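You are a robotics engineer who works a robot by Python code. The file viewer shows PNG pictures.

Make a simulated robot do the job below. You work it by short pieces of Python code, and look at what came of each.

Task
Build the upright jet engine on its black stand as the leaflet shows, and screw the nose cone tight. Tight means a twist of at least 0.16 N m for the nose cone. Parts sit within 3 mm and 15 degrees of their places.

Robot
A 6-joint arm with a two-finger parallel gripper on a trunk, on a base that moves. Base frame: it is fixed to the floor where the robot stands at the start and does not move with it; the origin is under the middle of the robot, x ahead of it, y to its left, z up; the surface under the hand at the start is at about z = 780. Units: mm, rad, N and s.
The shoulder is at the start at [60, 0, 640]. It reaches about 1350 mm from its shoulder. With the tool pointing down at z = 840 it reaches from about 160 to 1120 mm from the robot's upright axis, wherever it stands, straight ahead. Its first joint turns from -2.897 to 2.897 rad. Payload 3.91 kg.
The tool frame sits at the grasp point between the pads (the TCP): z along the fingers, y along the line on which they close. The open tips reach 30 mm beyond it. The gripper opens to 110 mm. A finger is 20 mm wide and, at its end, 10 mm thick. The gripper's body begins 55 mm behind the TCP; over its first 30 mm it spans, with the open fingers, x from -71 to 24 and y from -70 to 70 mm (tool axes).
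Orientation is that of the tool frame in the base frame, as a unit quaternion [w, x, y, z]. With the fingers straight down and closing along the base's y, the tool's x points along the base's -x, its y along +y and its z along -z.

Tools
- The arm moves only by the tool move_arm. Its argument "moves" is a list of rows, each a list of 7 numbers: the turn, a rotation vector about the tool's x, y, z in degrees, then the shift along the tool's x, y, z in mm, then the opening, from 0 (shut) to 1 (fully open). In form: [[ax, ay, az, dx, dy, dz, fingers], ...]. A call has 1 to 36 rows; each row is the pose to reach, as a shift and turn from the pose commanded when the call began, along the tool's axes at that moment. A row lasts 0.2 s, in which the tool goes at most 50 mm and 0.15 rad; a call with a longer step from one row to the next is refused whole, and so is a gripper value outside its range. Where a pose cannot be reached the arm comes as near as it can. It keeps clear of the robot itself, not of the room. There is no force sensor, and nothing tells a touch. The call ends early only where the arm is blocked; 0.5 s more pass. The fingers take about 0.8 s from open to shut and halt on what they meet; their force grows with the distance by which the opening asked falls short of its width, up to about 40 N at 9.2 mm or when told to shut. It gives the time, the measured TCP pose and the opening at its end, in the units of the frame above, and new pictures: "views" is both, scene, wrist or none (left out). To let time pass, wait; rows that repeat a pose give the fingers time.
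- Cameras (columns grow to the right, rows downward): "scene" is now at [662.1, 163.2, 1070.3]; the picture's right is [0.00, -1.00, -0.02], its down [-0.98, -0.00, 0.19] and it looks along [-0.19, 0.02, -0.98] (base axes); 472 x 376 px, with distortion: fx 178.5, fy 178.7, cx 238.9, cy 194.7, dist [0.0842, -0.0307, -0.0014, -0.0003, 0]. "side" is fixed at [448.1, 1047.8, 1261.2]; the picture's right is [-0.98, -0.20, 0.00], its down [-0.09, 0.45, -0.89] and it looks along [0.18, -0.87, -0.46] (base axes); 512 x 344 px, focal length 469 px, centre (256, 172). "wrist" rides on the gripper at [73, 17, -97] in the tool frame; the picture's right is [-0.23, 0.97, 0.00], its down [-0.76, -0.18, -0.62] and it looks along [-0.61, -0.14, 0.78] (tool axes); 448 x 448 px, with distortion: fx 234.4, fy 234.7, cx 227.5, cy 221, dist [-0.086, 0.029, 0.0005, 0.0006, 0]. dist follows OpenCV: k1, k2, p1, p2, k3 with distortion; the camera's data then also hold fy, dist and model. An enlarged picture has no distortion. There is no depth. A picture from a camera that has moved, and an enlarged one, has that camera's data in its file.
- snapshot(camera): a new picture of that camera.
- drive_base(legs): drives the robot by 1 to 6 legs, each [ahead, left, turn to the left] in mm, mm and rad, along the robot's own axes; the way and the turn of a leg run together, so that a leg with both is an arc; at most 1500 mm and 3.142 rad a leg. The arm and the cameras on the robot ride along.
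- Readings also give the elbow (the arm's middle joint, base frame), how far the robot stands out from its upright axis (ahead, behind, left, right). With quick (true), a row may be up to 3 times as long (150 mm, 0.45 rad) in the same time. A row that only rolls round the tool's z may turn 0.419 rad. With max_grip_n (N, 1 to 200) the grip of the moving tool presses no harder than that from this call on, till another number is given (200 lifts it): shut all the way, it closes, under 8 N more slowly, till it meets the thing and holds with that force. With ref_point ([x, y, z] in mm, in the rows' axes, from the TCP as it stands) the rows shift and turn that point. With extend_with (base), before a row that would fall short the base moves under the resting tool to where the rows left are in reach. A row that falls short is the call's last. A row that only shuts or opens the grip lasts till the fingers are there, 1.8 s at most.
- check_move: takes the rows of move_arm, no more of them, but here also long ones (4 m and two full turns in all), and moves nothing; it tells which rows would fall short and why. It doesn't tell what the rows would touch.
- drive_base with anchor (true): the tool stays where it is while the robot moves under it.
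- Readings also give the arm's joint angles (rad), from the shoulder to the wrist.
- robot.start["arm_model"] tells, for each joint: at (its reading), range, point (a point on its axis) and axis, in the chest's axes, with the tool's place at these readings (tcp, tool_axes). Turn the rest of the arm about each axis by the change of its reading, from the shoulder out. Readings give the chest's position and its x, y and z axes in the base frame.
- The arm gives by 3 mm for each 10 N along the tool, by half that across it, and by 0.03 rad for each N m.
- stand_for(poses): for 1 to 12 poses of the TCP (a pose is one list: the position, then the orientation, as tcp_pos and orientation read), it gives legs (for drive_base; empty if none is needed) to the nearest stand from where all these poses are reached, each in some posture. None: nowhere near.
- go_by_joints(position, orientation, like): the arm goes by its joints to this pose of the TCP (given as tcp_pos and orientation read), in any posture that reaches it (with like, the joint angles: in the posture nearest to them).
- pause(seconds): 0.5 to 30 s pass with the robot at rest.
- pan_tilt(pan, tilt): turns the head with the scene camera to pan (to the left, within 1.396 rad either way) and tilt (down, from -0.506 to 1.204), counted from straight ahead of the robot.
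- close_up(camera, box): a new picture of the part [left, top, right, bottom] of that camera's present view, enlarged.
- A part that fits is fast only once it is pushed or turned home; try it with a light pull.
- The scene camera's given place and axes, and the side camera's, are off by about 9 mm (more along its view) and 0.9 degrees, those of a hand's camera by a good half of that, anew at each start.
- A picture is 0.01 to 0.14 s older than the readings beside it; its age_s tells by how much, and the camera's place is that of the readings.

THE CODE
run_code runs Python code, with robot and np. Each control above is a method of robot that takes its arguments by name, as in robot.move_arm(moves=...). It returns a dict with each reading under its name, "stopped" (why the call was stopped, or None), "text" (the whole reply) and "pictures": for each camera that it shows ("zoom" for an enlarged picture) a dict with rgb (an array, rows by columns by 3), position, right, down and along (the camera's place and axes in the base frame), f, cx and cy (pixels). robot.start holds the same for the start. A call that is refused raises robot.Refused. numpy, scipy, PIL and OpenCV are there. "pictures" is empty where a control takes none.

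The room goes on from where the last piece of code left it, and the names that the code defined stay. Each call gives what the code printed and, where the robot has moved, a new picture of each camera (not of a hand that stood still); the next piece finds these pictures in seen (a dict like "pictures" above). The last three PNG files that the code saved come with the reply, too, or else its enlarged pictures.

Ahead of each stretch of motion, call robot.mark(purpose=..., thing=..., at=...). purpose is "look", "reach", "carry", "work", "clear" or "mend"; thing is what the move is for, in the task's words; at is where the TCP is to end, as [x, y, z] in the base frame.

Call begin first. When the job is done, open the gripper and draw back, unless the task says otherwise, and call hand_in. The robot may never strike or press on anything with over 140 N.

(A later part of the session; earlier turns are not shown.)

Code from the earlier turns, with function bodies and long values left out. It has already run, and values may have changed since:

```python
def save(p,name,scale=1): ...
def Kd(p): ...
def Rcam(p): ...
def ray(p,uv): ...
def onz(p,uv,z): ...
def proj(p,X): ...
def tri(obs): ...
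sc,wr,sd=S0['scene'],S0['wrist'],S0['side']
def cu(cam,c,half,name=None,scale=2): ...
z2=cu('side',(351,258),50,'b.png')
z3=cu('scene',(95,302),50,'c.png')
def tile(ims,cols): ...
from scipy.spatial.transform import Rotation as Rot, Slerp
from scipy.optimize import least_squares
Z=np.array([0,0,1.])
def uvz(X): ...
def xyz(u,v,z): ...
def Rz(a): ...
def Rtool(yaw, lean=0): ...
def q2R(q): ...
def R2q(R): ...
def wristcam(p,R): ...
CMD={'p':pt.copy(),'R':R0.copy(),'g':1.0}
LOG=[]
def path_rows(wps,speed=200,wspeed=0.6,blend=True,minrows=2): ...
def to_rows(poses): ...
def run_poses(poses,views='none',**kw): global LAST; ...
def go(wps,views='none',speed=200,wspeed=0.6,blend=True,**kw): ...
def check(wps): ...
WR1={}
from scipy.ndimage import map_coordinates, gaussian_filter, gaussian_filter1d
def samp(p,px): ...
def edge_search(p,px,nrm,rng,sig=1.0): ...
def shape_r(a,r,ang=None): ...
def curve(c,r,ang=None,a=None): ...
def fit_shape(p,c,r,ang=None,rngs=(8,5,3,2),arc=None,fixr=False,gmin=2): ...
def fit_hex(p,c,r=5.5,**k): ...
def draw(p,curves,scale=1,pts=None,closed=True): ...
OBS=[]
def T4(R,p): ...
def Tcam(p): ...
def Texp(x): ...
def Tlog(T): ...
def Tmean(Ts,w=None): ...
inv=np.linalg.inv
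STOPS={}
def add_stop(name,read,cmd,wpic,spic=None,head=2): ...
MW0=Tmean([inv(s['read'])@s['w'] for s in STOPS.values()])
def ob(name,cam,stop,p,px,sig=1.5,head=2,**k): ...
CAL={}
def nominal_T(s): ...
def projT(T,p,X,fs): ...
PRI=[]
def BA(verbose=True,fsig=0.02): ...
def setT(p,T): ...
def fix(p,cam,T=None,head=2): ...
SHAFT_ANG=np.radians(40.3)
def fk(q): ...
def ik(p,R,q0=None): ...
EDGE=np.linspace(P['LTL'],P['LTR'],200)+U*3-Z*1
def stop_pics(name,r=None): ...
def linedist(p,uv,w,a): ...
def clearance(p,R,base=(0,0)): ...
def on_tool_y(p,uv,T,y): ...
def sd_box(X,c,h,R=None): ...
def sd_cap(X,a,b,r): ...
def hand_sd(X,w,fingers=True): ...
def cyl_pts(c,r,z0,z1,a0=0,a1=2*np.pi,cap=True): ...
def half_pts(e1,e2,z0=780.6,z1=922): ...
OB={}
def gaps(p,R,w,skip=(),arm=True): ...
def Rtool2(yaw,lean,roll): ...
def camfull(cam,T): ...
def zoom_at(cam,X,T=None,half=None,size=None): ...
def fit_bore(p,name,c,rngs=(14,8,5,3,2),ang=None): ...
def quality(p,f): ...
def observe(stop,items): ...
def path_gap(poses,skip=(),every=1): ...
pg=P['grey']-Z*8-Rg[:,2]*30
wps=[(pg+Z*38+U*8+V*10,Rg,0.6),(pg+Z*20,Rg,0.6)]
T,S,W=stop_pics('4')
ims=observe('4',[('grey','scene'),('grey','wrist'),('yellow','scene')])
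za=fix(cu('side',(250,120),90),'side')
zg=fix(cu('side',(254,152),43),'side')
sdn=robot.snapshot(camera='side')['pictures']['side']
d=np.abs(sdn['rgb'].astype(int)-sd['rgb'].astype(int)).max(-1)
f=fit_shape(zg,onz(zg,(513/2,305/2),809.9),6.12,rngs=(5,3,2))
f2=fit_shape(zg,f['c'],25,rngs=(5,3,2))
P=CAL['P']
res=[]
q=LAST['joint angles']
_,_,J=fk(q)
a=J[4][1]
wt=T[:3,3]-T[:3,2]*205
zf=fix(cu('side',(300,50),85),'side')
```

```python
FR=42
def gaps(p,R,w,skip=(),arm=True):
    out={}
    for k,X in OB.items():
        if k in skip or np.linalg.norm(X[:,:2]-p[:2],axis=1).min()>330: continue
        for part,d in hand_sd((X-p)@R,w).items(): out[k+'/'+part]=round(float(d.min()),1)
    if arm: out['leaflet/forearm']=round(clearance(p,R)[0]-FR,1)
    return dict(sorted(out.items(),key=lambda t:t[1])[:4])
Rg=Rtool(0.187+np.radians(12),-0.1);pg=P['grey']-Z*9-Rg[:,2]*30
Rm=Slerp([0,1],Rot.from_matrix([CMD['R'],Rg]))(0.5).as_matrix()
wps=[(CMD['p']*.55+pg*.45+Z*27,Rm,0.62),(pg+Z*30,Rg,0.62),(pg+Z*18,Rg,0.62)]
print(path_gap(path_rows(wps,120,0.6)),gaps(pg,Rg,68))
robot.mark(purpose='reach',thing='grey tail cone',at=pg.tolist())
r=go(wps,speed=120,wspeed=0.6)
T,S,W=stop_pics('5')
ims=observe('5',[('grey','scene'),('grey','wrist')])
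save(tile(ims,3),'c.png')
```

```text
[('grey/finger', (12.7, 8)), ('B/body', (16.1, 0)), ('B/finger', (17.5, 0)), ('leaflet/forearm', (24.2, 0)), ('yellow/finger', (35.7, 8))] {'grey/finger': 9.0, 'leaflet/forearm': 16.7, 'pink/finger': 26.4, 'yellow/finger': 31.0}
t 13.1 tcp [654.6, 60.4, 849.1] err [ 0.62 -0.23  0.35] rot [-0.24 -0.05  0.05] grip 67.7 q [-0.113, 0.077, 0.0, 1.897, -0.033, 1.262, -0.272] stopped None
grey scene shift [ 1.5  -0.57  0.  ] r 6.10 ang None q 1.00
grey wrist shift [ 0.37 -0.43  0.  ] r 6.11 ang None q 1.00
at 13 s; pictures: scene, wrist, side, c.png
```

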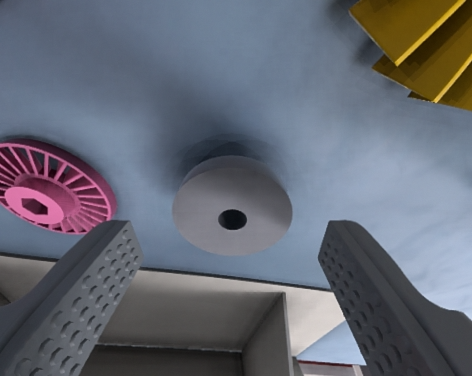

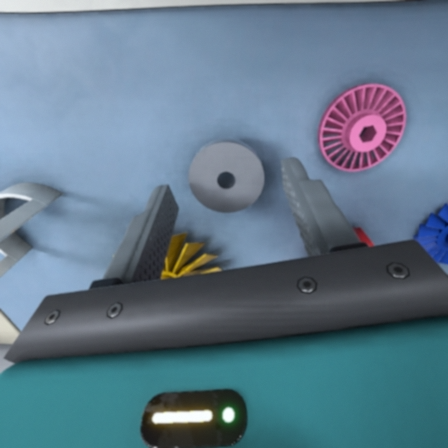

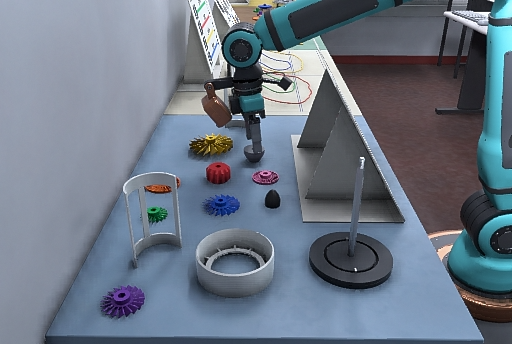

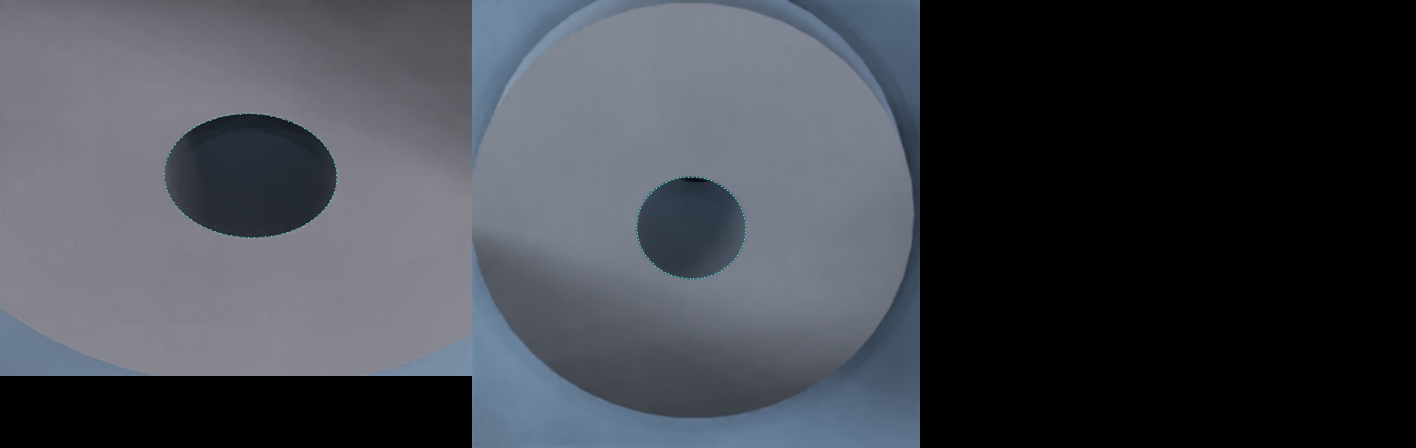

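```python
ims=observe('5',[('pink','scene'),('pink','wrist')])
BA(verbose=False,fsig=0.0005);P=CAL['P'];T=CAL['T']['5']
print(P['grey'],'true-cmd',T[:3,3]-CMD['p'],'tool',(inv(T)@np.r_[P['grey'],1])[:3])
err=T[:3,3]-CMD['p']
pg=P['grey']-Z*9-Rg[:,2]*30-err*0.7
go([(pg,Rg,0.56)],speed=60)
robot.mark(purpose='reach',thing='grey tail cone',at=pg.tolist())
r=run_poses([(pg,Rg,0.0)],max_grip_n=25)
def held(name,c0,ang=None,cams=('scene','wrist'),up=None,rtop=None):
    """bore centre of the held part in the tool frame; up = the part's axis in the tool frame"""
    up=CMD['R'].T@Z if up is None else up
    # frame G: tool frame turned so that z is the part's axis, x toward the tool's -x
    ex=np.array([-1.,0,0]);ex-=up*(ex@up);ex/=np.linalg.norm(ex);G=T4(np.c_[ex,np.cross(up,ex),up],[0,0,0]);TG=inv(G)
    c=TG[:3,:3]@c0;ps=[];ims=[]
    for cam in cams: ps.append(zoom_at(cam,c,TG,size=rtop)[1])
    for rn in((16,10,6,3,2),(4,3,2)):
        fs=[fit_bore(p,name,c,rn,ang) for p in ps]
        c,e=tri([(p,f['px']) for p,f in zip(ps,fs)])
    ct=G[:3,:3]@c
    print(name,'in tool',ct,'res',e,'r',[round(f['r'],2) for f in fs],'q',[round(quality(p,f),2) for p,f in zip(ps,fs)],'ang',[None if f['ang'] is None else round(np.degrees(f['ang']),1) for f in fs])
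    return dict(c=ct,G=G[:3,:3],ang=None if fs[0]['ang'] is None else np.mean([f['ang'] for f in fs]),fs=fs,ps=ps,cg=c,ims=[draw(p,[curve(f['c'],f['r'],f['ang'])]) for p,f in zip(ps,fs)])
H=held('grey',Rg.T@(P['grey']-pg),rtop=26)
save(tile(H['ims'],2),'a.png',1.5)
```

```text
pink scene shift [ 1.93 -1.03  0.  ] r 5.24 ang 22.0 q 1.00
pink wrist shift [ 0.86 -0.82  0.  ] r 5.22 ang 21.9 q 1.00
[651.59  59.27 809.52] true-cmd [-0.68  0.21  0.38] tool [-1.82 -0.66 39.63]
t 14.2 tcp [653.9, 59.8, 831.8] err [-0.93 -0.49  1.7 ] rot [-0.29  0.18  0.05] grip 61.8 q [-0.112, 0.089, 0.0, 1.918, -0.033, 1.229, -0.272] stopped None
t 15.4 tcp [654.7, 61.1, 830.6] err [-0.13  0.81  0.5 ] rot [ 0.03 -0.23  0.04] grip 48.3 q [-0.112, 0.086, 0.0, 1.922, -0.031, 1.223, -0.272] stopped None
grey in tool [ 0.94 -0.12 20.68] res [array([-0.3, -0. ]), array([-0.3,  0. ])] r [np.float64(6.12), np.float64(6.15)] q [np.float64(1.0), np.float64(1.0)] ang [None, None]
at 15 s; pictures: scene, wrist, side, a.png
```

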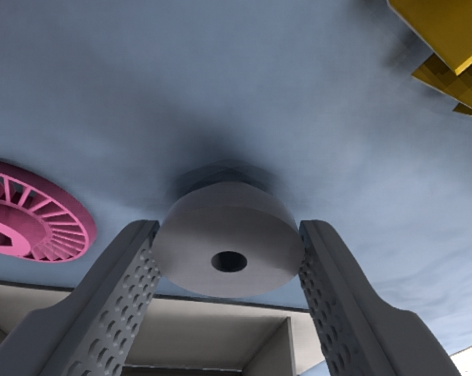

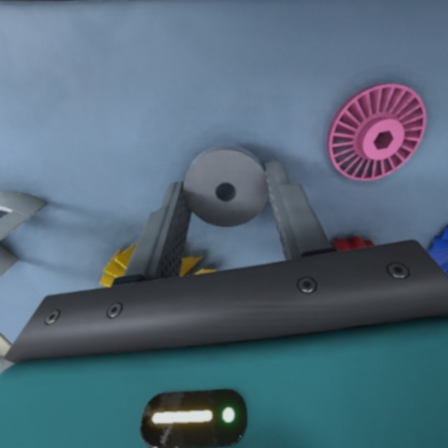

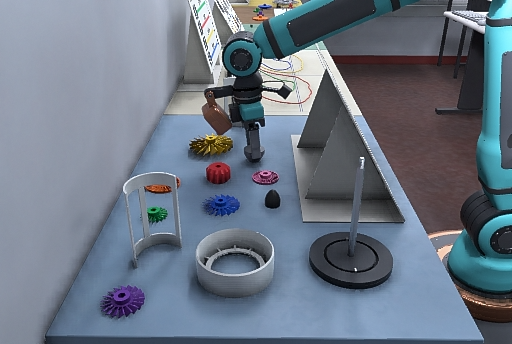

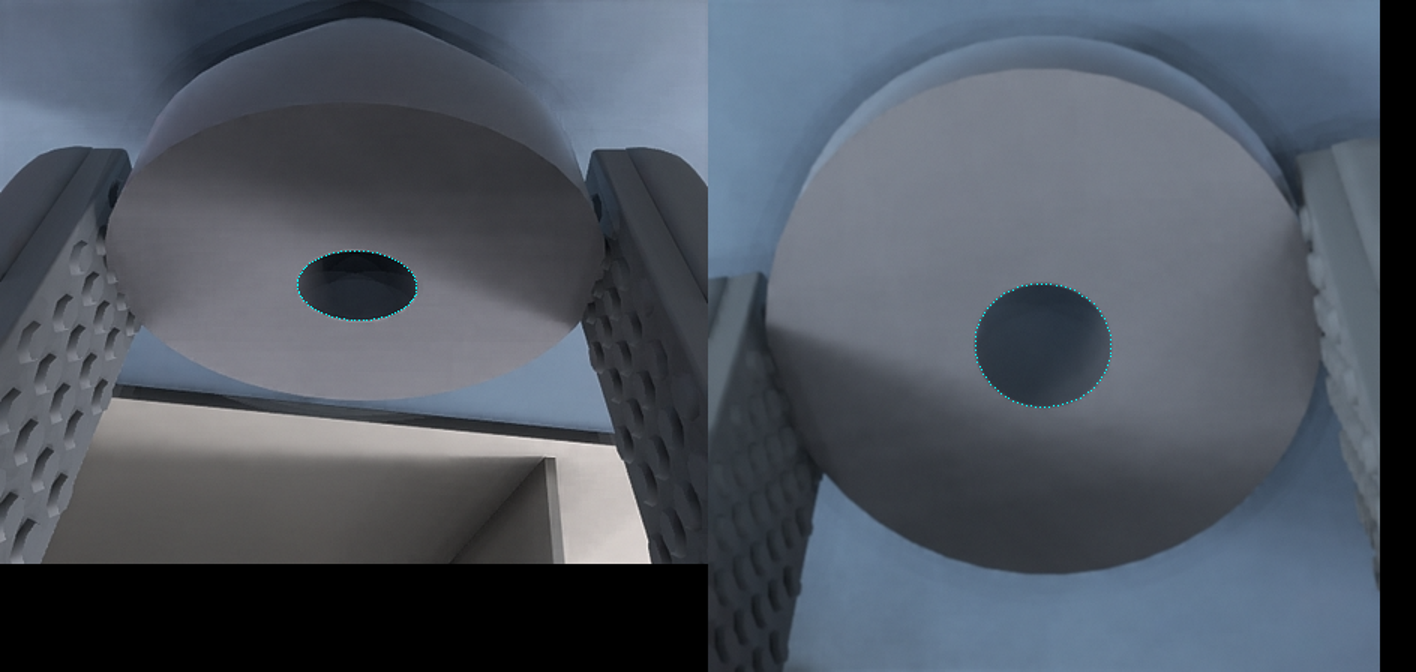

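```python
ax=CAL['P']['tip'].copy();print(ax)
del OB['grey']
Rp=Rz(np.radians(8))@Rg
ph=ax+Z*(14+30)-Rp@H['c']
wps=[(pg+Z*60,Rg,0,150),(xyz(640,110,1035),Rg,0),(xyz(590,270,1050),Rp,0),(ph+Z*12,Rp,0),(ph,Rp,0,80)]
poses=path_rows(wps,220,0.6)
print(len(poses),path_gap([(p,R,0.46) for p,R,g in poses]))
print(min(np.linalg.norm(OB['leaflet']-(p+R@H['c']-Z*15),axis=1).min() for p,R,g in poses))
robot.mark(purpose='carry',thing='grey tail cone',at=ph.tolist())
r=run_poses(poses)
T,S,W=stop_pics('6')
H=held('grey',H['c'],rtop=26)
zs=fix(cu('side',proj(fix(sd,'side'),ax+Z*18),43),'side');save(zs,'a.png',2.5)
save(tile(H['ims'],2),'b.png',1.5)
```

```text
[417.81 407.1  971.5 ]
17 [('leaflet/forearm', (21.5, 0)), ('yellow/finger', (34.8, 0)), ('pink/finger', (38.1, 0)), ('shaft/finger', (38.9, 16)), ('leaflet/wcam', (42.1, 4))]
93.63566252033455
t 19.6 tcp [419.0, 410.6, 1036.7] err [-1.32  1.86  0.71] rot [-0.    0.1  -0.06] grip 48.3 q [-0.843, -0.056, 0.0, 1.696, 0.03, 1.595, 0.305] stopped None
grey in tool [ 0.87 -0.2  20.7 ] res [array([-0.7, -0.1]), array([-0.8,  0.1])] r [np.float64(6.11), np.float64(6.14)] q [np.float64(1.0), np.float64(1.0)] ang [None, None]
at 20 s; pictures: scene, wrist, side, a.png, b.png
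```

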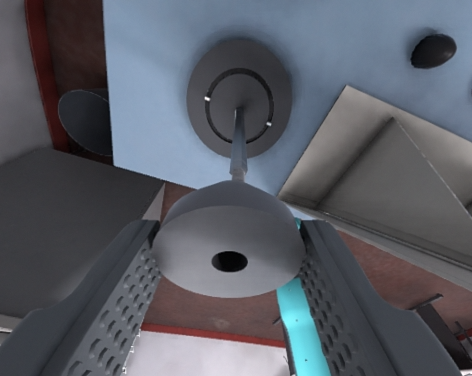

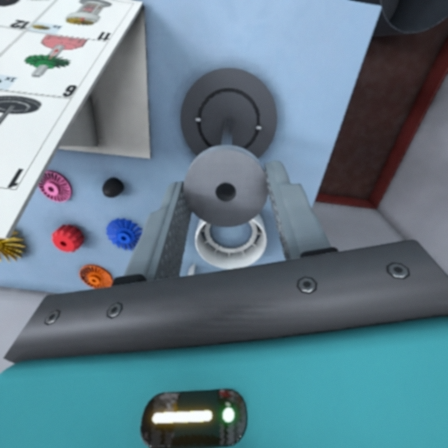

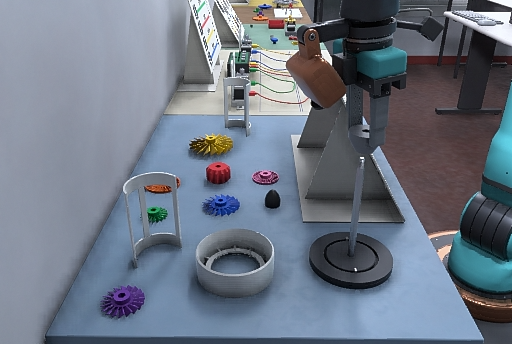

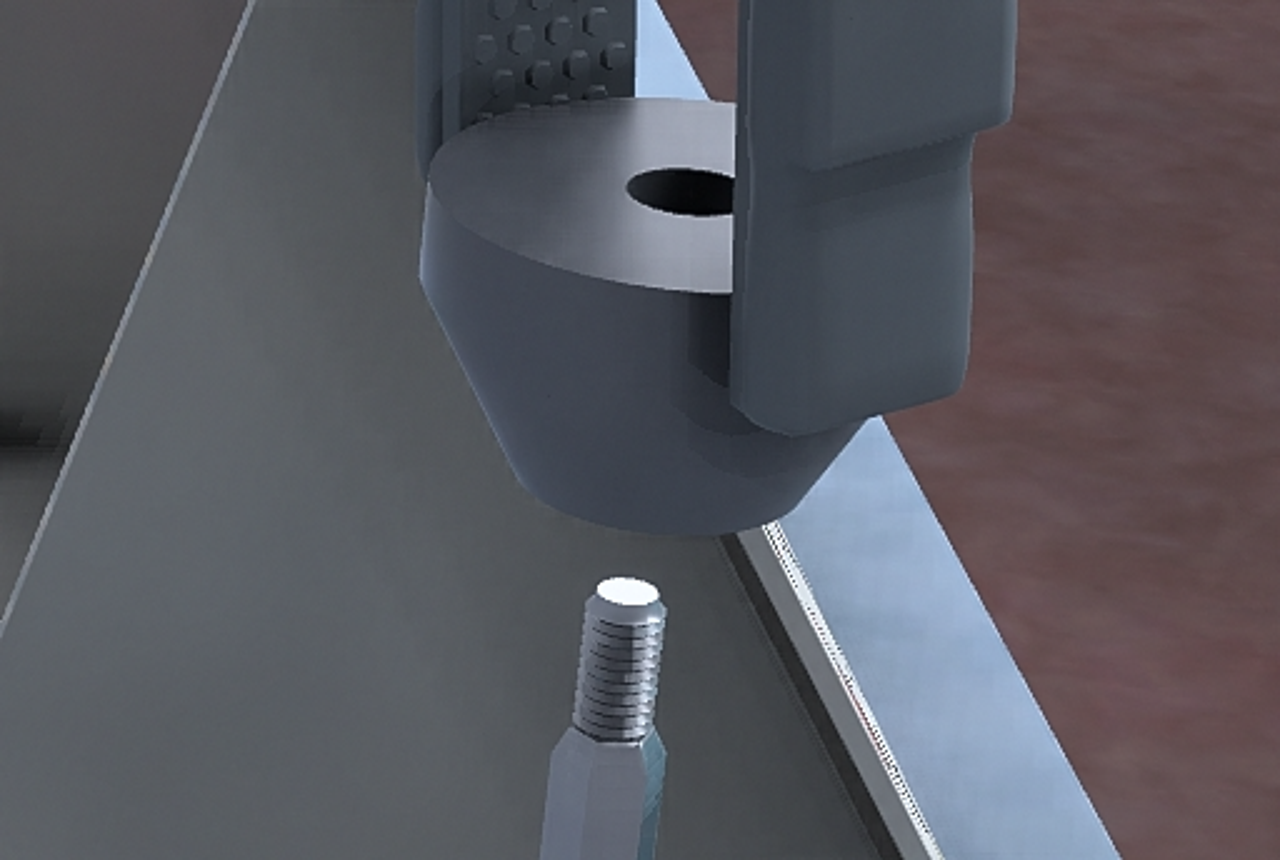

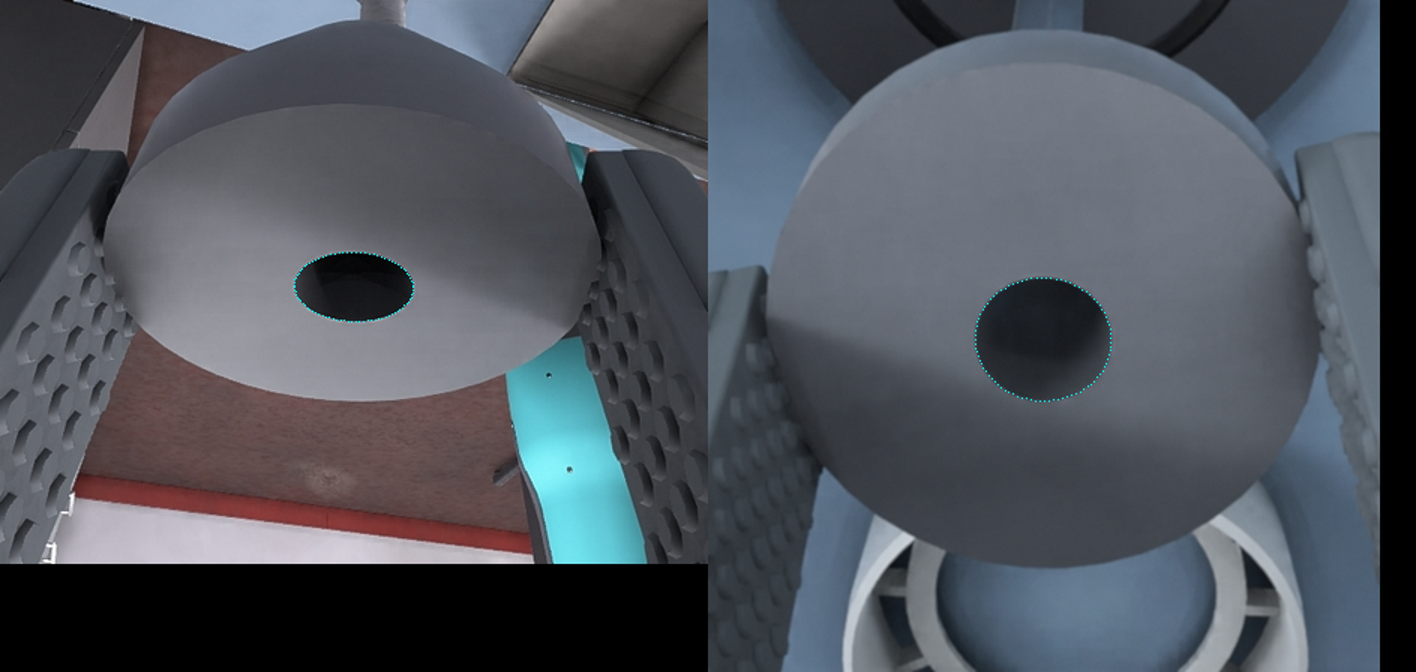

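```python
stand_c=np.array([ax[0],ax[1],791.6])
rawS,pS=zoom_at('scene',stand_c,'6',size=72);rawW,pW=zoom_at('wrist',stand_c,'6',size=72)
rawT,pT=zoom_at('scene',ax-Z*20,'6')
ims=[]
for nm,p in (('scene',pS),('wrist',pW)):
    cs=[]
    for r_ in (72,45,40.5):
        f=fit_shape(p,stand_c,r_,rngs=(5,3,2),gmin=0.8);print(nm,r_,f['c'],round(f['r'],2),f['n'],quality(p,f));cs.append(curve(f['c'],f['r']))
    ims.append(draw(p,[],2))
ims.append(draw(pT,[curve(ax-Z*k,5,SHAFT_ANG) for k in(18,40)]+[curve(ax-Z*8,4)],2))
save(tile(ims,2),'a.png')
cw=(T@np.r_[H['c'],1])[:3]
f=fit_shape(zs,onz(zs,(692/2.5,192/2.5),cw[2]),6.12,arc=[(-130,130)],rngs=(6,4,2));print(cw,f['c'],f['r'])
f2=fit_shape(zs,f['c'],25,arc=[(-95,95)],rngs=(5,3,2),gmin=1);print(f2['c'],f2['r'])
f3=fit_shape(zs,f['c']-Z*30,13,arc=[(20,160)],rngs=(8,5,3,2),gmin=1);print(f3['c'],f3['r'])
f4=fit_shape(zs,ax,3,rngs=(4,3,2));print(f4['c'],f4['r'])
save(draw(zs,[curve(k['c'],k['r']) for k in(f,f2,f3,f4)],2.5),'b.png')
```

```text
scene 72 [417.8  406.74 791.6 ] 72.17 69 0.15
scene 45 [418.45 406.34 791.6 ] 45.01 116 0.875
scene 40.5 [418.43 406.27 791.6 ] 39.48 114 0.8833333333333333
wrist 72 [417.62 407.71 791.6 ] 72.28 75 0.24166666666666667
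wrist 45 [418.8  406.37 791.6 ] 44.88 97 0.7916666666666666
wrist 40.5 [418.7  406.27 791.6 ] 39.62 109 0.6583333333333333
[ 416.75  408.24 1015.49] [ 416.55  409.32 1015.49] 5.992829808165965
[ 416.6   409.39 1015.49] 24.79111726009932
[416.42 409.55 985.49] 13.857419753107541
[417.91 406.94 971.5 ] 3.0575403691787173
at 20 s; pictures: a.png, b.png
```

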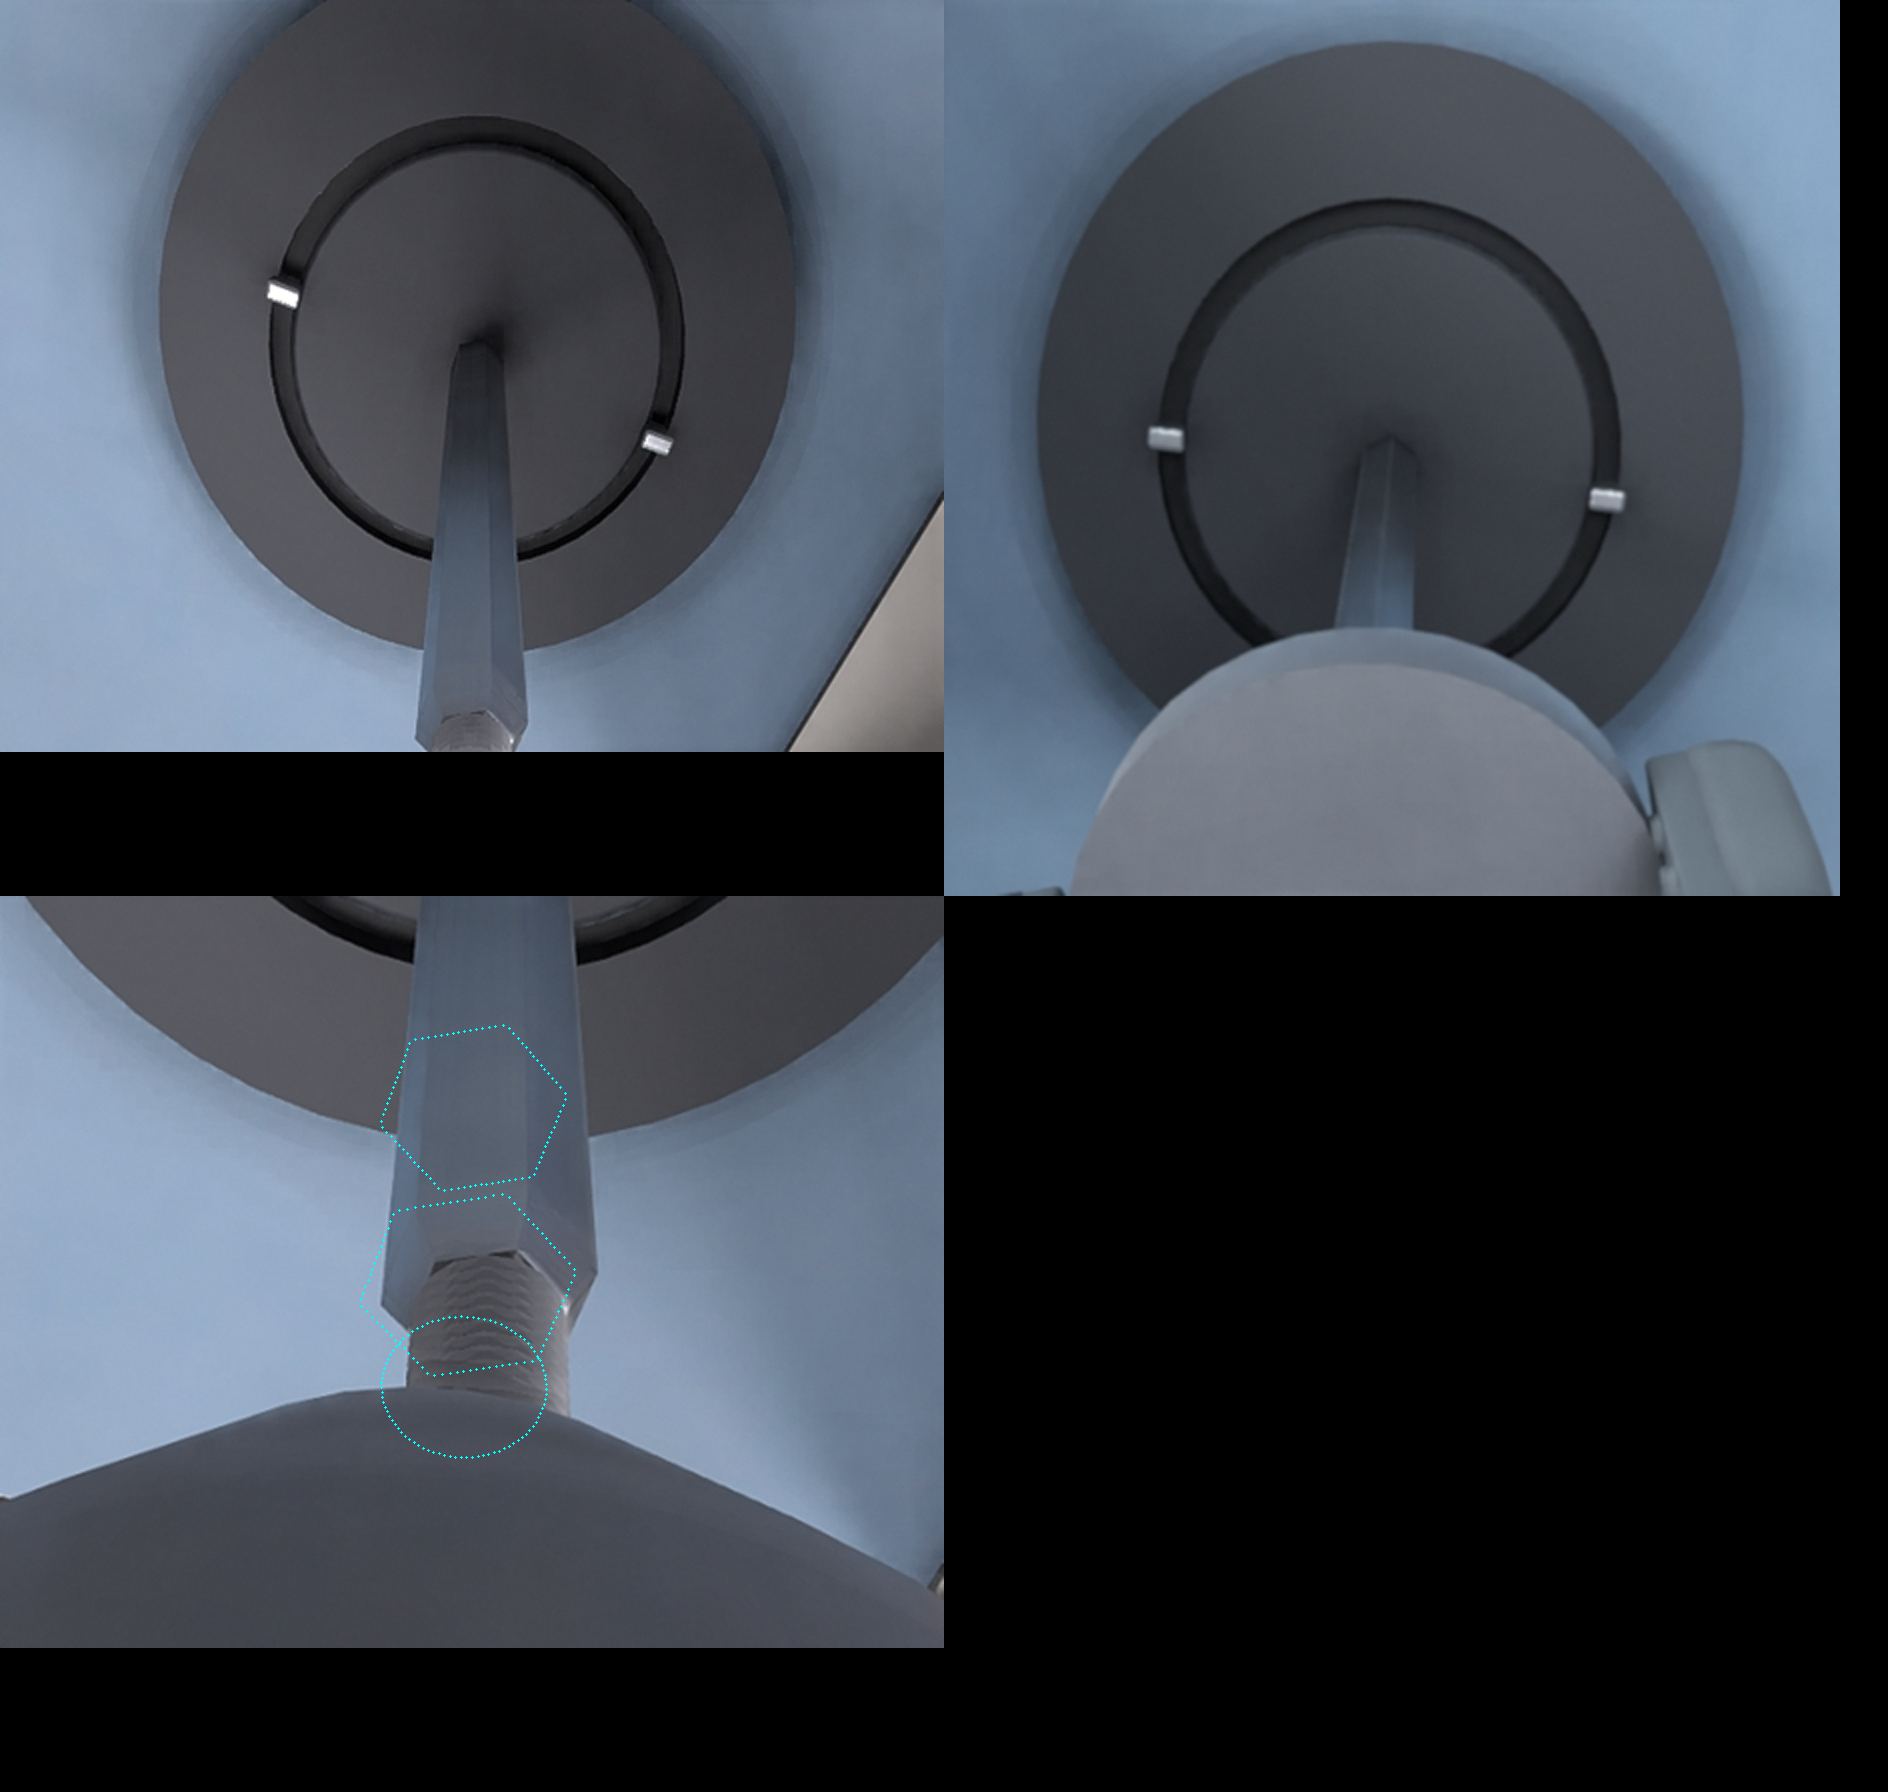

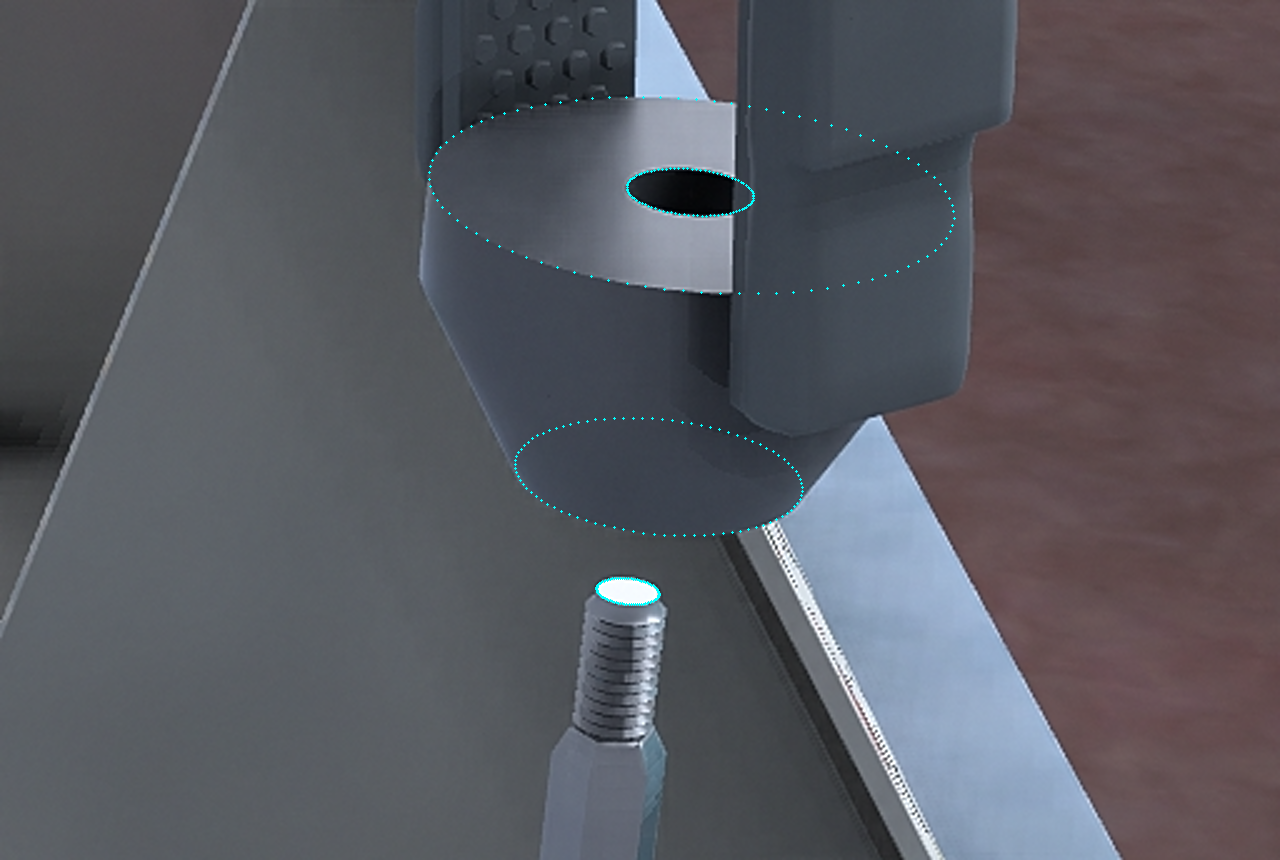

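```python
def px2(x,y,s): return np.array([(x+.5)/s-.5,(y+.5)/s-.5])
for cam,stop,raw,p,hd in [('scene','6',rawS,pS,2),('wrist','6',rawW,pW,2),('wrist','1',WR1['stand'],fix(WR1['stand'],'wrist','1'),2),('scene','0',z3,fix(z3,'scene','0',0),0),('side',None,z2,fix(z2,'side'),2)]:
    f_=fit_shape(p,stand_c,45,rngs=(6,4,2),gmin=0.8);print(cam,stop,f_['c'],f_['r'],quality(p,f_))
    if quality(p,f_)>0.6: ob('stand',cam,stop,raw,f_['px'],0.8,head=hd)
a_,b_=onz(pT,px2(381,1304-896,2),953.5),onz(pT,px2(597,1273-896,2),953.5);print(np.linalg.norm(a_-b_),(a_+b_)/2)
ob('shoulder','scene','6',rawT,proj(pT,(a_+b_)/2),1.0)
ob('shoulder','side',None,zs,(px2(553,753,2.5)+px2(665,749,2.5))/2,1.0)
CAL['P']['shoulder']=ax-Z*18;CAL['P']['stand']=stand_c
for o in OBS:
    if o['name']=='tip' and o['cam']=='side': o.update(p=zs,px=f4['px'],sig=0.4)
for cam,p,f_ in zip(('scene','wrist'),H['ps'],H['fs']): ob('@grey6',cam,'6',p,f_['px'],0.7)
ob('@grey6','side','6',zs,f['px'],0.5);CAL['P']['@grey6']=H['c'].copy()
ob('pin1','scene','6',rawS,px2(283,295,2),1);ob('pin2','scene','6',rawS,px2(657,443,2),1)
ob('pin2','wrist','6',rawW,px2(1166-944,437,2),1);ob('pin1','wrist','6',rawW,px2(1607-944,498,2),1)
PRI.append(lambda P:np.r_[(P['tip']-P['stand'])[:2]/0.05,(P['tip']-P['shoulder'])[:2]/0.03])
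BA(fsig=0.0005);P=CAL['P'];T=CAL['T']['6'];ax=P['tip'].copy()
for s in STOPS: print(s,'true-cmd',CAL['T'][s][:3,3]-STOPS[s]['cmd'][:3,3],np.degrees(Rot.from_matrix(CAL['T'][s][:3,:3]@STOPS[s]['cmd'][:3,:3].T).as_rotvec()),'true-read',CAL['T'][s][:3,3]-STOPS[s]['read'][:3,3],'true-wcam',CAL['T'][s][:3,3]-(STOPS[s]['w']@inv(MW0))[:3,3])
print('bore - tip',(T@np.r_[P['@grey6'],1])[:3]-ax)
```

```text
scene 6 [418.45 406.34 791.6 ] 45.007311354191096 0.875
wrist 6 [418.8  406.37 791.6 ] 44.87830516793111 0.7916666666666666
wrist 1 [418.35 408.7  791.6 ] 44.716527505711 0.6416666666666667
scene 0 [416.34 409.42 791.6 ] 44.995637609160376 0.925
side None [417.78 405.08 791.6 ] 44.8935251667168 0.925
11.470816641271217 [418.32 406.1  953.5 ]
cost 80.01368283261255 n 155
side [-2.08 -8.06 -5.53] [ 0.02  0.17 -0.03] [0.] +- [1.15 0.81 1.35] [0.05]
scene [4.45 0.57 9.29] [-0.56  0.12  0.14] [0.] +- [0.17 0.21 0.32] [0.05]
wrist [0.95 0.74 1.04] [-0.29 -0.01  0.07] [0.] +- [0.21 0.29 0.39] [0.05]
h0 [ 0.76 -0.43  0.23] [ 0.06 -0.04  0.07] [] +- [0.36 0.36 0.3 ] []
fing [ 9.47 55.57 30.05] R {'rh': np.float64(5.2353470261089985), 'rr': np.float64(6.133471871111091)}
@grey6 [ 0.81 -0.18 20.72] uvz [ 0.76 -0.34 20.72] +- [0.13 0.12 0.33]
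LBL [319.17 269.71 785.43] uvz [366.39 200.93 785.43] +- [0.49 0.55 0.71]
LBR [ 397.   -142.98  785.44] uvz [ 360.68 -219.    785.44] +- [0.61 0.76 0.74]
LTL [ 465.96  296.6  1044.82] uvz [ 515.59  198.12 1044.82] +- [0.42 0.52 0.55]
LTR [ 543.77 -114.4  1044.88] uvz [ 510.2  -220.15 1044.88] +- [0.63 0.67 0.58]
blue [674.73 278.31 793.58] uvz [716.57 138.71 793.58] +- [0.38 0.36 0.51]
green [791.39 338.62 793.56] uvz [842.89 174.65 793.56] +- [0.5  0.48 0.53]
grey [651.53  59.19 809.76] uvz [650.31 -71.43 809.76] +- [0.34 0.33 0.45]
grey_old [647.22 -37.52 809.76] uvz [ 626.87 -165.35  809.76] +- [0.38 0.38 0.45]
orange [820.44 219.23 793.46] uvz [847.64  51.86 793.46] +- [0.55 0.45 0.67]
pin1 [410.39 448.05 798.42] uvz [491.22 357.59 798.42] +- [0.53 0.55 0.62]
pin2 [425.66 364.71 798.41] uvz [489.63 272.87 798.41] +- [0.49 0.5  0.62]
pink [608.16 146.7  793.65] uvz [625.18  22.95 793.65] +- [0.32 0.3  0.47]
plate [507.84 304.5  782.31] uvz [558.21 197.54 782.31] +- [0.51 0.57 0.68]
purple [745.86 569.93 793.53] uvz [844.22 410.39 793.53] +- [0.66 0.67 0.55]
red [708.39 172.45 813.47] uvz [728.53  28.28 813.47] +- [0.36 0.34 0.49]
shoulder [418.1  406.5  953.69] uvz [490.52 315.33 953.69] +- [0.43 0.43 0.51]
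stand [418.1  406.51 793.72] uvz [490.52 315.35 793.72] +- [0.43 0.44 0.56]
tabL [236.79 538.7  779.2 ] uvz [339.09 480.92 779.2 ] +- [0.98 1.1  1.02]
tabR [ 395.42 -298.54  779.19] uvz [ 328.22 -371.15  779.19] +- [0.86 1.46 1.09]
tip [418.09 406.5  971.61] uvz [490.52 315.34 971.61] +- [0.43 0.43 0.47]
yellow [769.43  19.85 811.58] uvz [ 758.03 -133.41  811.58] +- [0.44 0.4  0.52]
large: []
rr [ 0.33  0.23  1.67 -0.55  1.55 -0.02  0.1   0.91 -0.52 -0.18  1.37  1.86 -0.96  0.65  1.33 -0.31 -0.07  0.85  1.38  0.26 -0.17  1.14  1.35 -0.15
  0.02 -0.01  0.59  0.04  0.04  0.24 -1.   -0.05 -1.25  0.05]
0 true-cmd [ 0.34 -0.01 -0.78] [-0.02  0.05  0.05] true-read [ 0.34 -0.01 -0.78] true-wcam [ 0.2  -0.44  0.25]
1 true-cmd [-1.12 -0.08 -0.28] [ 0.04  0.09 -0.12] true-read [ 0.81 -0.55  0.42] true-wcam [ 0.54  0.46 -0.74]
3 true-cmd [-0.6  -1.38 -0.18] [-0.    0.06  0.04] true-read [0.68 0.61 0.22] true-wcam [ 0.29 -0.66  0.12]
4 true-cmd [-0.99 -0.46 -0.47] [-0.02 -0.05 -0.1 ] true-read [0.   0.63 1.05] true-wcam [ 0.65 -0.12 -0.38]
5 true-cmd [-0.74  0.1   0.57] [-0.18 -0.01  0.1 ] true-read [-1.35  0.33  0.23] true-wcam [0.25 0.41 0.63]
6 true-cmd [-1.21  1.59  0.01] [-0.1   0.17  0.  ] true-read [ 0.12 -0.27 -0.7 ] true-wcam [0.51 0.04 0.48]
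bore - tip [-1.42  2.17 43.86]
at 20 s; pictures: none, as the robot has not moved
```

```python
off=(T@np.r_[P['@grey6'],1])[:3]-ax;off[2]=0
p1=CMD['p']-off-Z*7;p2=p1-Z*16
robot.mark(purpose='carry',thing='grey tail cone',at=(p2-Z*70).tolist())
r=go([(p1,CMD['R'],0,30),(p2,CMD['R'],0,40)])
T,S,W=stop_pics('7')
H=held('grey',H['c'],rtop=26)
def shaft_in_scene(T,z1,z2):
    """sideways offset of the seen shaft from the modelled one, at heights z1..z2, in the scene camera"""
    raw,p=zoom_at('scene',ax*[1,1,0]+Z*(z1+z2)/2,T)
    d=ax-p['position'];d[2]=0;d/=np.linalg.norm(d);s=np.cross(Z,d)
    vs=np.array([[np.cos(a),np.sin(a),0] for a in SHAFT_ANG+np.pi/6+np.arange(6)*np.pi/3])*5.7735+ax*[1,1,0]
    k=((vs-p['position'])@s)/((vs-p['position'])@d);out=[];zs_=np.linspace(z1,z2,40);es=[]
    for v in (vs[k.argmin()],vs[k.argmax()]):
        X=v+zs_[:,None]*Z;px=proj(p,X);n=proj(p,X+s*0.1)-px;sc_=np.linalg.norm(n,axis=1)*10;n/=np.linalg.norm(n,axis=1,keepdims=True)
        out.append((px,n,sc_))
    t=np.arange(-3,3,0.02);gs=[]
    for px,n,sc_ in out:
        prof=samp(p,px[:,None]+n[:,None]*sc_[:,None,None]*t[None,:,None])
        gs.append(np.linalg.norm(gaussian_filter1d(prof,5,axis=1,order=1),axis=-1))
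    sc2=np.sqrt(gs[0].mean(0)*gs[1].mean(0));i=sc2.argmax();w=abs(t-t[i])<0.3
    o=[t[w][g.mean(0)[w].argmax()] for g in gs]
    return np.mean(o),s,o,draw(p,[],1,pts=np.vstack([px+n*sc_[:,None]*oo for (px,n,sc_),oo in zip(out,o)]))
o,s,oo,im=shaft_in_scene(T,880,920);print(o,s,oo)
cw=(T@np.r_[H['c'],1])[:3]
zs=zoom_at('side',cw-Z*18)[1]
f=fit_shape(zs,cw,6.12,arc=[(-130,130)],rngs=(10,6,4,2));print('nominal bore',cw-ax,'side',f['c']-ax,f['r'])
print('along s: bore - shaft',(cw-ax)@s-o)
save(draw(zs,[curve(f['c'],f['r'])],2.5),'a.png');save(im,'b.png',2)
```

```text
t 21.2 tcp [421.3, 405.7, 1013.1] err [-0.44 -0.87  0.11] rot [0.14 0.02 0.05] grip 48.3 q [-0.834, -0.061, 0.0, 1.744, 0.031, 1.552, 0.297] stopped None
grey in tool [ 0.83 -0.18 20.7 ] res [array([-0.5, -0.1]), array([-0.6,  0.1])] r [np.float64(6.11), np.float64(6.13)] q [np.float64(1.0), np.float64(1.0)] ang [None, None]
-0.14999999999999747 [ 0.42 -0.91  0.  ] [np.float64(-0.25999999999999757), np.float64(-0.03999999999999737)]
nominal bore [ 0.24 -1.97 20.75] side [-0.28 -4.48 20.75] 5.973310480848262
along s: bore - shaft 2.037617303268828
at 21 s; pictures: scene, wrist, side, a.png, b.png
```

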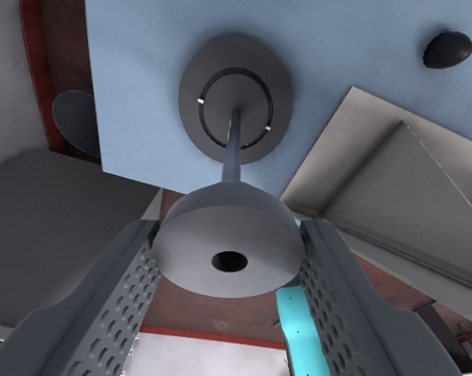

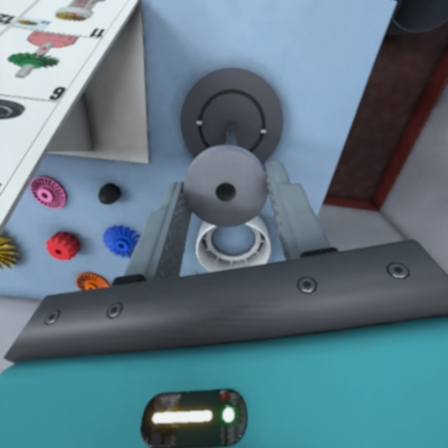

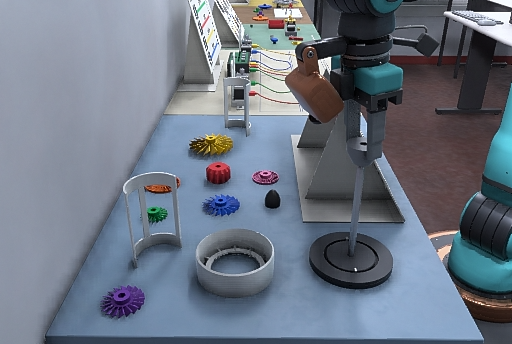

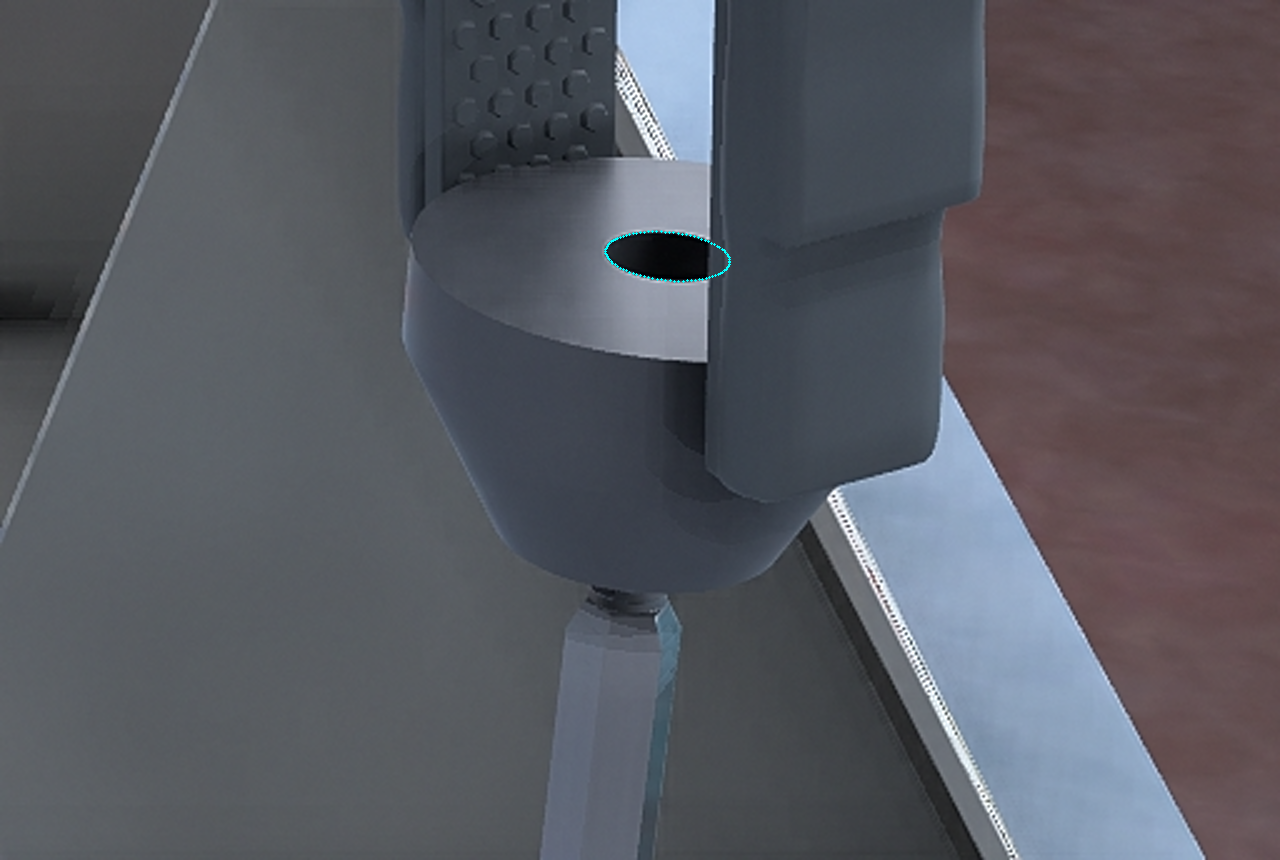

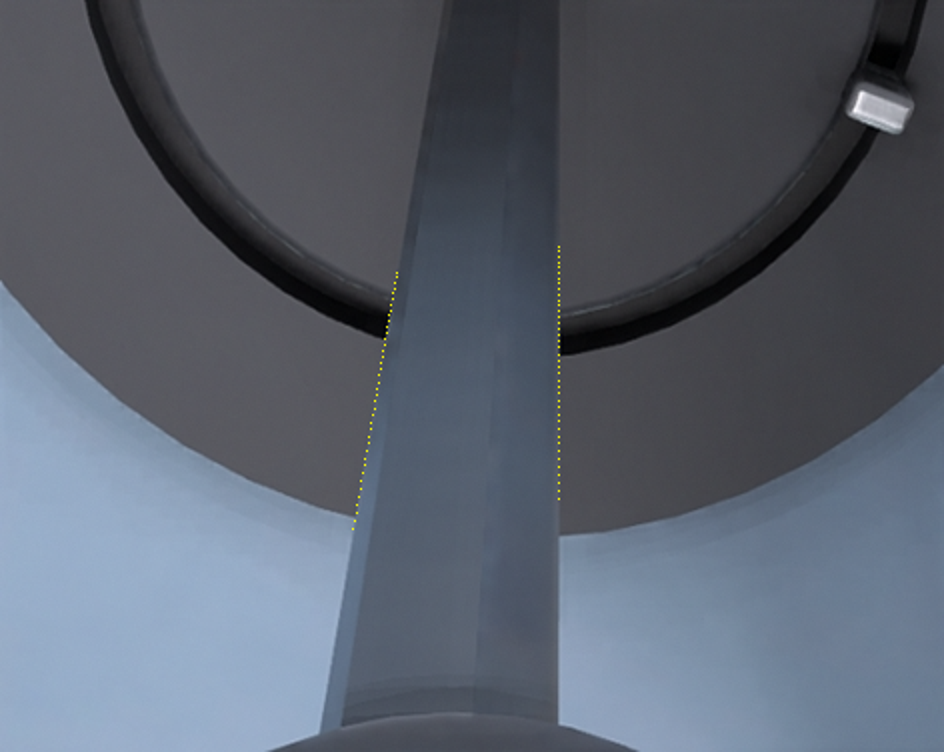

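```python
def refine_T(T,held_c=None,name=None,groove=True,z12=(880,920),verbose=True,side_arc=((-130,130),),ang=None):
    """tool pose from the stand's groove (both hand cameras), the shaft's outline and the held bore in the side camera"""
    cons=[];info=[]
    if groove:
        for cam in('scene','wrist'):
            raw,p=zoom_at(cam,P['stand'],T,size=50)
            if raw is None: continue
            f=fit_shape(p,P['stand'],44.7,rngs=(9,5,3,2),gmin=0.8);ql=quality(p,f);info.append((cam,round(ql,2),round(f['r'],2)))
            if ql>0.35 and abs(f['r']-44.7)<0.5: cons.append(('pt',cam,p,f['px'],P['stand'],1.0))
    if z12:
        o,s,oo,im=shaft_in_scene(T,*z12);info.append(('shaft',np.round(oo,2)))
        X=ax*[1,1,0]+Z*np.mean(z12);cons.append(('sh',(inv(T)@np.r_[X+s*o,1])[:3],s))
    if held_c is not None:
        cw=(T@np.r_[held_c,1])[:3];zs=zoom_at('side',cw-Z*10)[1]
        f=fit_shape(zs,cw,6.05 if name in('grey','red') else 5.2,ang,arc=side_arc,rngs=(10,6,4,2));info.append(('side',round(f['r'],2)))
        cons.append(('held',zs,f['px']))
    def res(x):
        Tt=T@Texp(x);r=[x/np.r_[[.6]*3,[np.radians(.12)]*3]]
        for c in cons:
            if c[0]=='pt': r.append((projT(Tt@(CAL['wrist'] if c[1]=='wrist' else CAL['scene'][2]),c[2],c[4],1)[0]-c[3])/c[5])
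            elif c[0]=='sh': r.append([((Tt@np.r_[c[1],1])[:3]-ax)@c[2]/0.08])
            else: r.append((projT(CAL['side'],c[1],(Tt@np.r_[held_c,1])[:3],1)[0]-c[2])/0.6)
        return np.concatenate(r)
    s=least_squares(res,np.zeros(6),x_scale=[1,1,1,.002,.002,.002]);Tt=T@Texp(s.x)
    if verbose: print('refine',info,'cost %.1f'%(2*s.cost),'true-cmd',Tt[:3,3]-CMD['p'],np.degrees(Rot.from_matrix(Tt[:3,:3]@CMD['R'].T).as_rotvec()))
    return Tt
T=refine_T(CAL['T']['7'],H['c'],'grey');print((T@np.r_[H['c'],1])[:3]-ax)
r=robot.pause(seconds=1.5);print(r['tcp_pos'],r['joint angles'],r['chest axes'])
T,S,W=stop_pics('7b',r);T=refine_T(T,H['c'],'grey');print((T@np.r_[H['c'],1])[:3]-ax)
for c,rd in LOG:
    print(np.array(rd['joint angles'])-ik(c['p'],c['R']).round(4), (1000*(np.array(rd['joint angles'])-ik(c['p'],c['R']))).round(1),rd['chest position'],rd['chest axes'][2])
```

```text
refine [('scene', np.float64(0.9), np.float64(44.46)), ('wrist', np.float64(0.74), np.float64(44.47)), ('shaft', array([-0.26, -0.04])), ('side', np.float64(5.98))] cost 5.2 true-cmd [-1.38 -0.83  0.75] [-0.    0.22  0.02]
[-0.21 -2.39 21.62]
[421.2, 405.6, 1013.0] [-0.834, -0.061, 0.0, 1.744, 0.033, 1.55, 0.297] [[1.0, 0.0, -0.0022], [0.0, 1.0, -0.0017], [0.0022, 0.0017, 1.0]]
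refine [('scene', np.float64(0.87), np.float64(44.57)), ('wrist', np.float64(0.75), np.float64(44.54)), ('shaft', array([-0.2 ,  0.02])), ('side', np.float64(5.92))] cost 2.8 true-cmd [-1.42 -0.86  0.21] [0.11 0.16 0.01]
[-0.23 -2.39 21.07]
[ 0.   -0.01  0.    0.    0.    0.    0.  ] [ 2.5 -6.7  0.   4.4  1.3  1.9  0.7] [61.4, -0.4, 638.9] [0.0013, 0.0001, 1.0]
[ 0.   -0.01  0.    0.    0.    0.   -0.  ] [  3.2 -10.5   0.    4.    0.4   2.2  -2.4] [62.2, 0.5, 639.1] [0.0034, 0.0, 1.0]
[ 0.   -0.01  0.    0.01  0.   -0.    0.  ] [  1.4 -11.5  -0.    5.5  -0.   -0.4   0.3] [62.1, 0.5, 639.1] [0.0033, 0.0, 1.0]
[-0.   -0.01  0.    0.   -0.    0.    0.  ] [-1.2 -9.7 -0.   4.4 -3.4  0.9  2.2] [62.1, 0.7, 639.1] [0.0033, 0.0003, 1.0]
[-0.   -0.01  0.    0.   -0.    0.    0.  ] [-0.9 -9.6  0.   3.5 -3.   1.6  1.8] [62.2, 0.7, 639.1] [0.0034, 0.0003, 1.0]
[-0.   -0.01  0.    0.01 -0.   -0.    0.  ] [ -0.9 -12.6   0.    7.5  -1.   -4.4   1.8] [62.1, 0.7, 639.1] [0.0033, 0.0003, 1.0]
[-0.01 -0.01  0.    0.   -0.    0.    0.01] [-7.5 -6.5 -0.   0.3 -1.   1.8  6.3] [61.7, 0.3, 640.1] [0.0022, 0.0014, 1.0]
[-0.   -0.01  0.    0.01  0.    0.    0.  ] [ -2.8 -10.7  -0.    5.6   0.4   0.6   4. ] [61.7, 0.5, 640.1] [0.0022, 0.0016, 1.0]
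at 23 s; pictures: scene, wrist, side, 160_zoom.png, 161_zoom.png, 162_zoom.png
```

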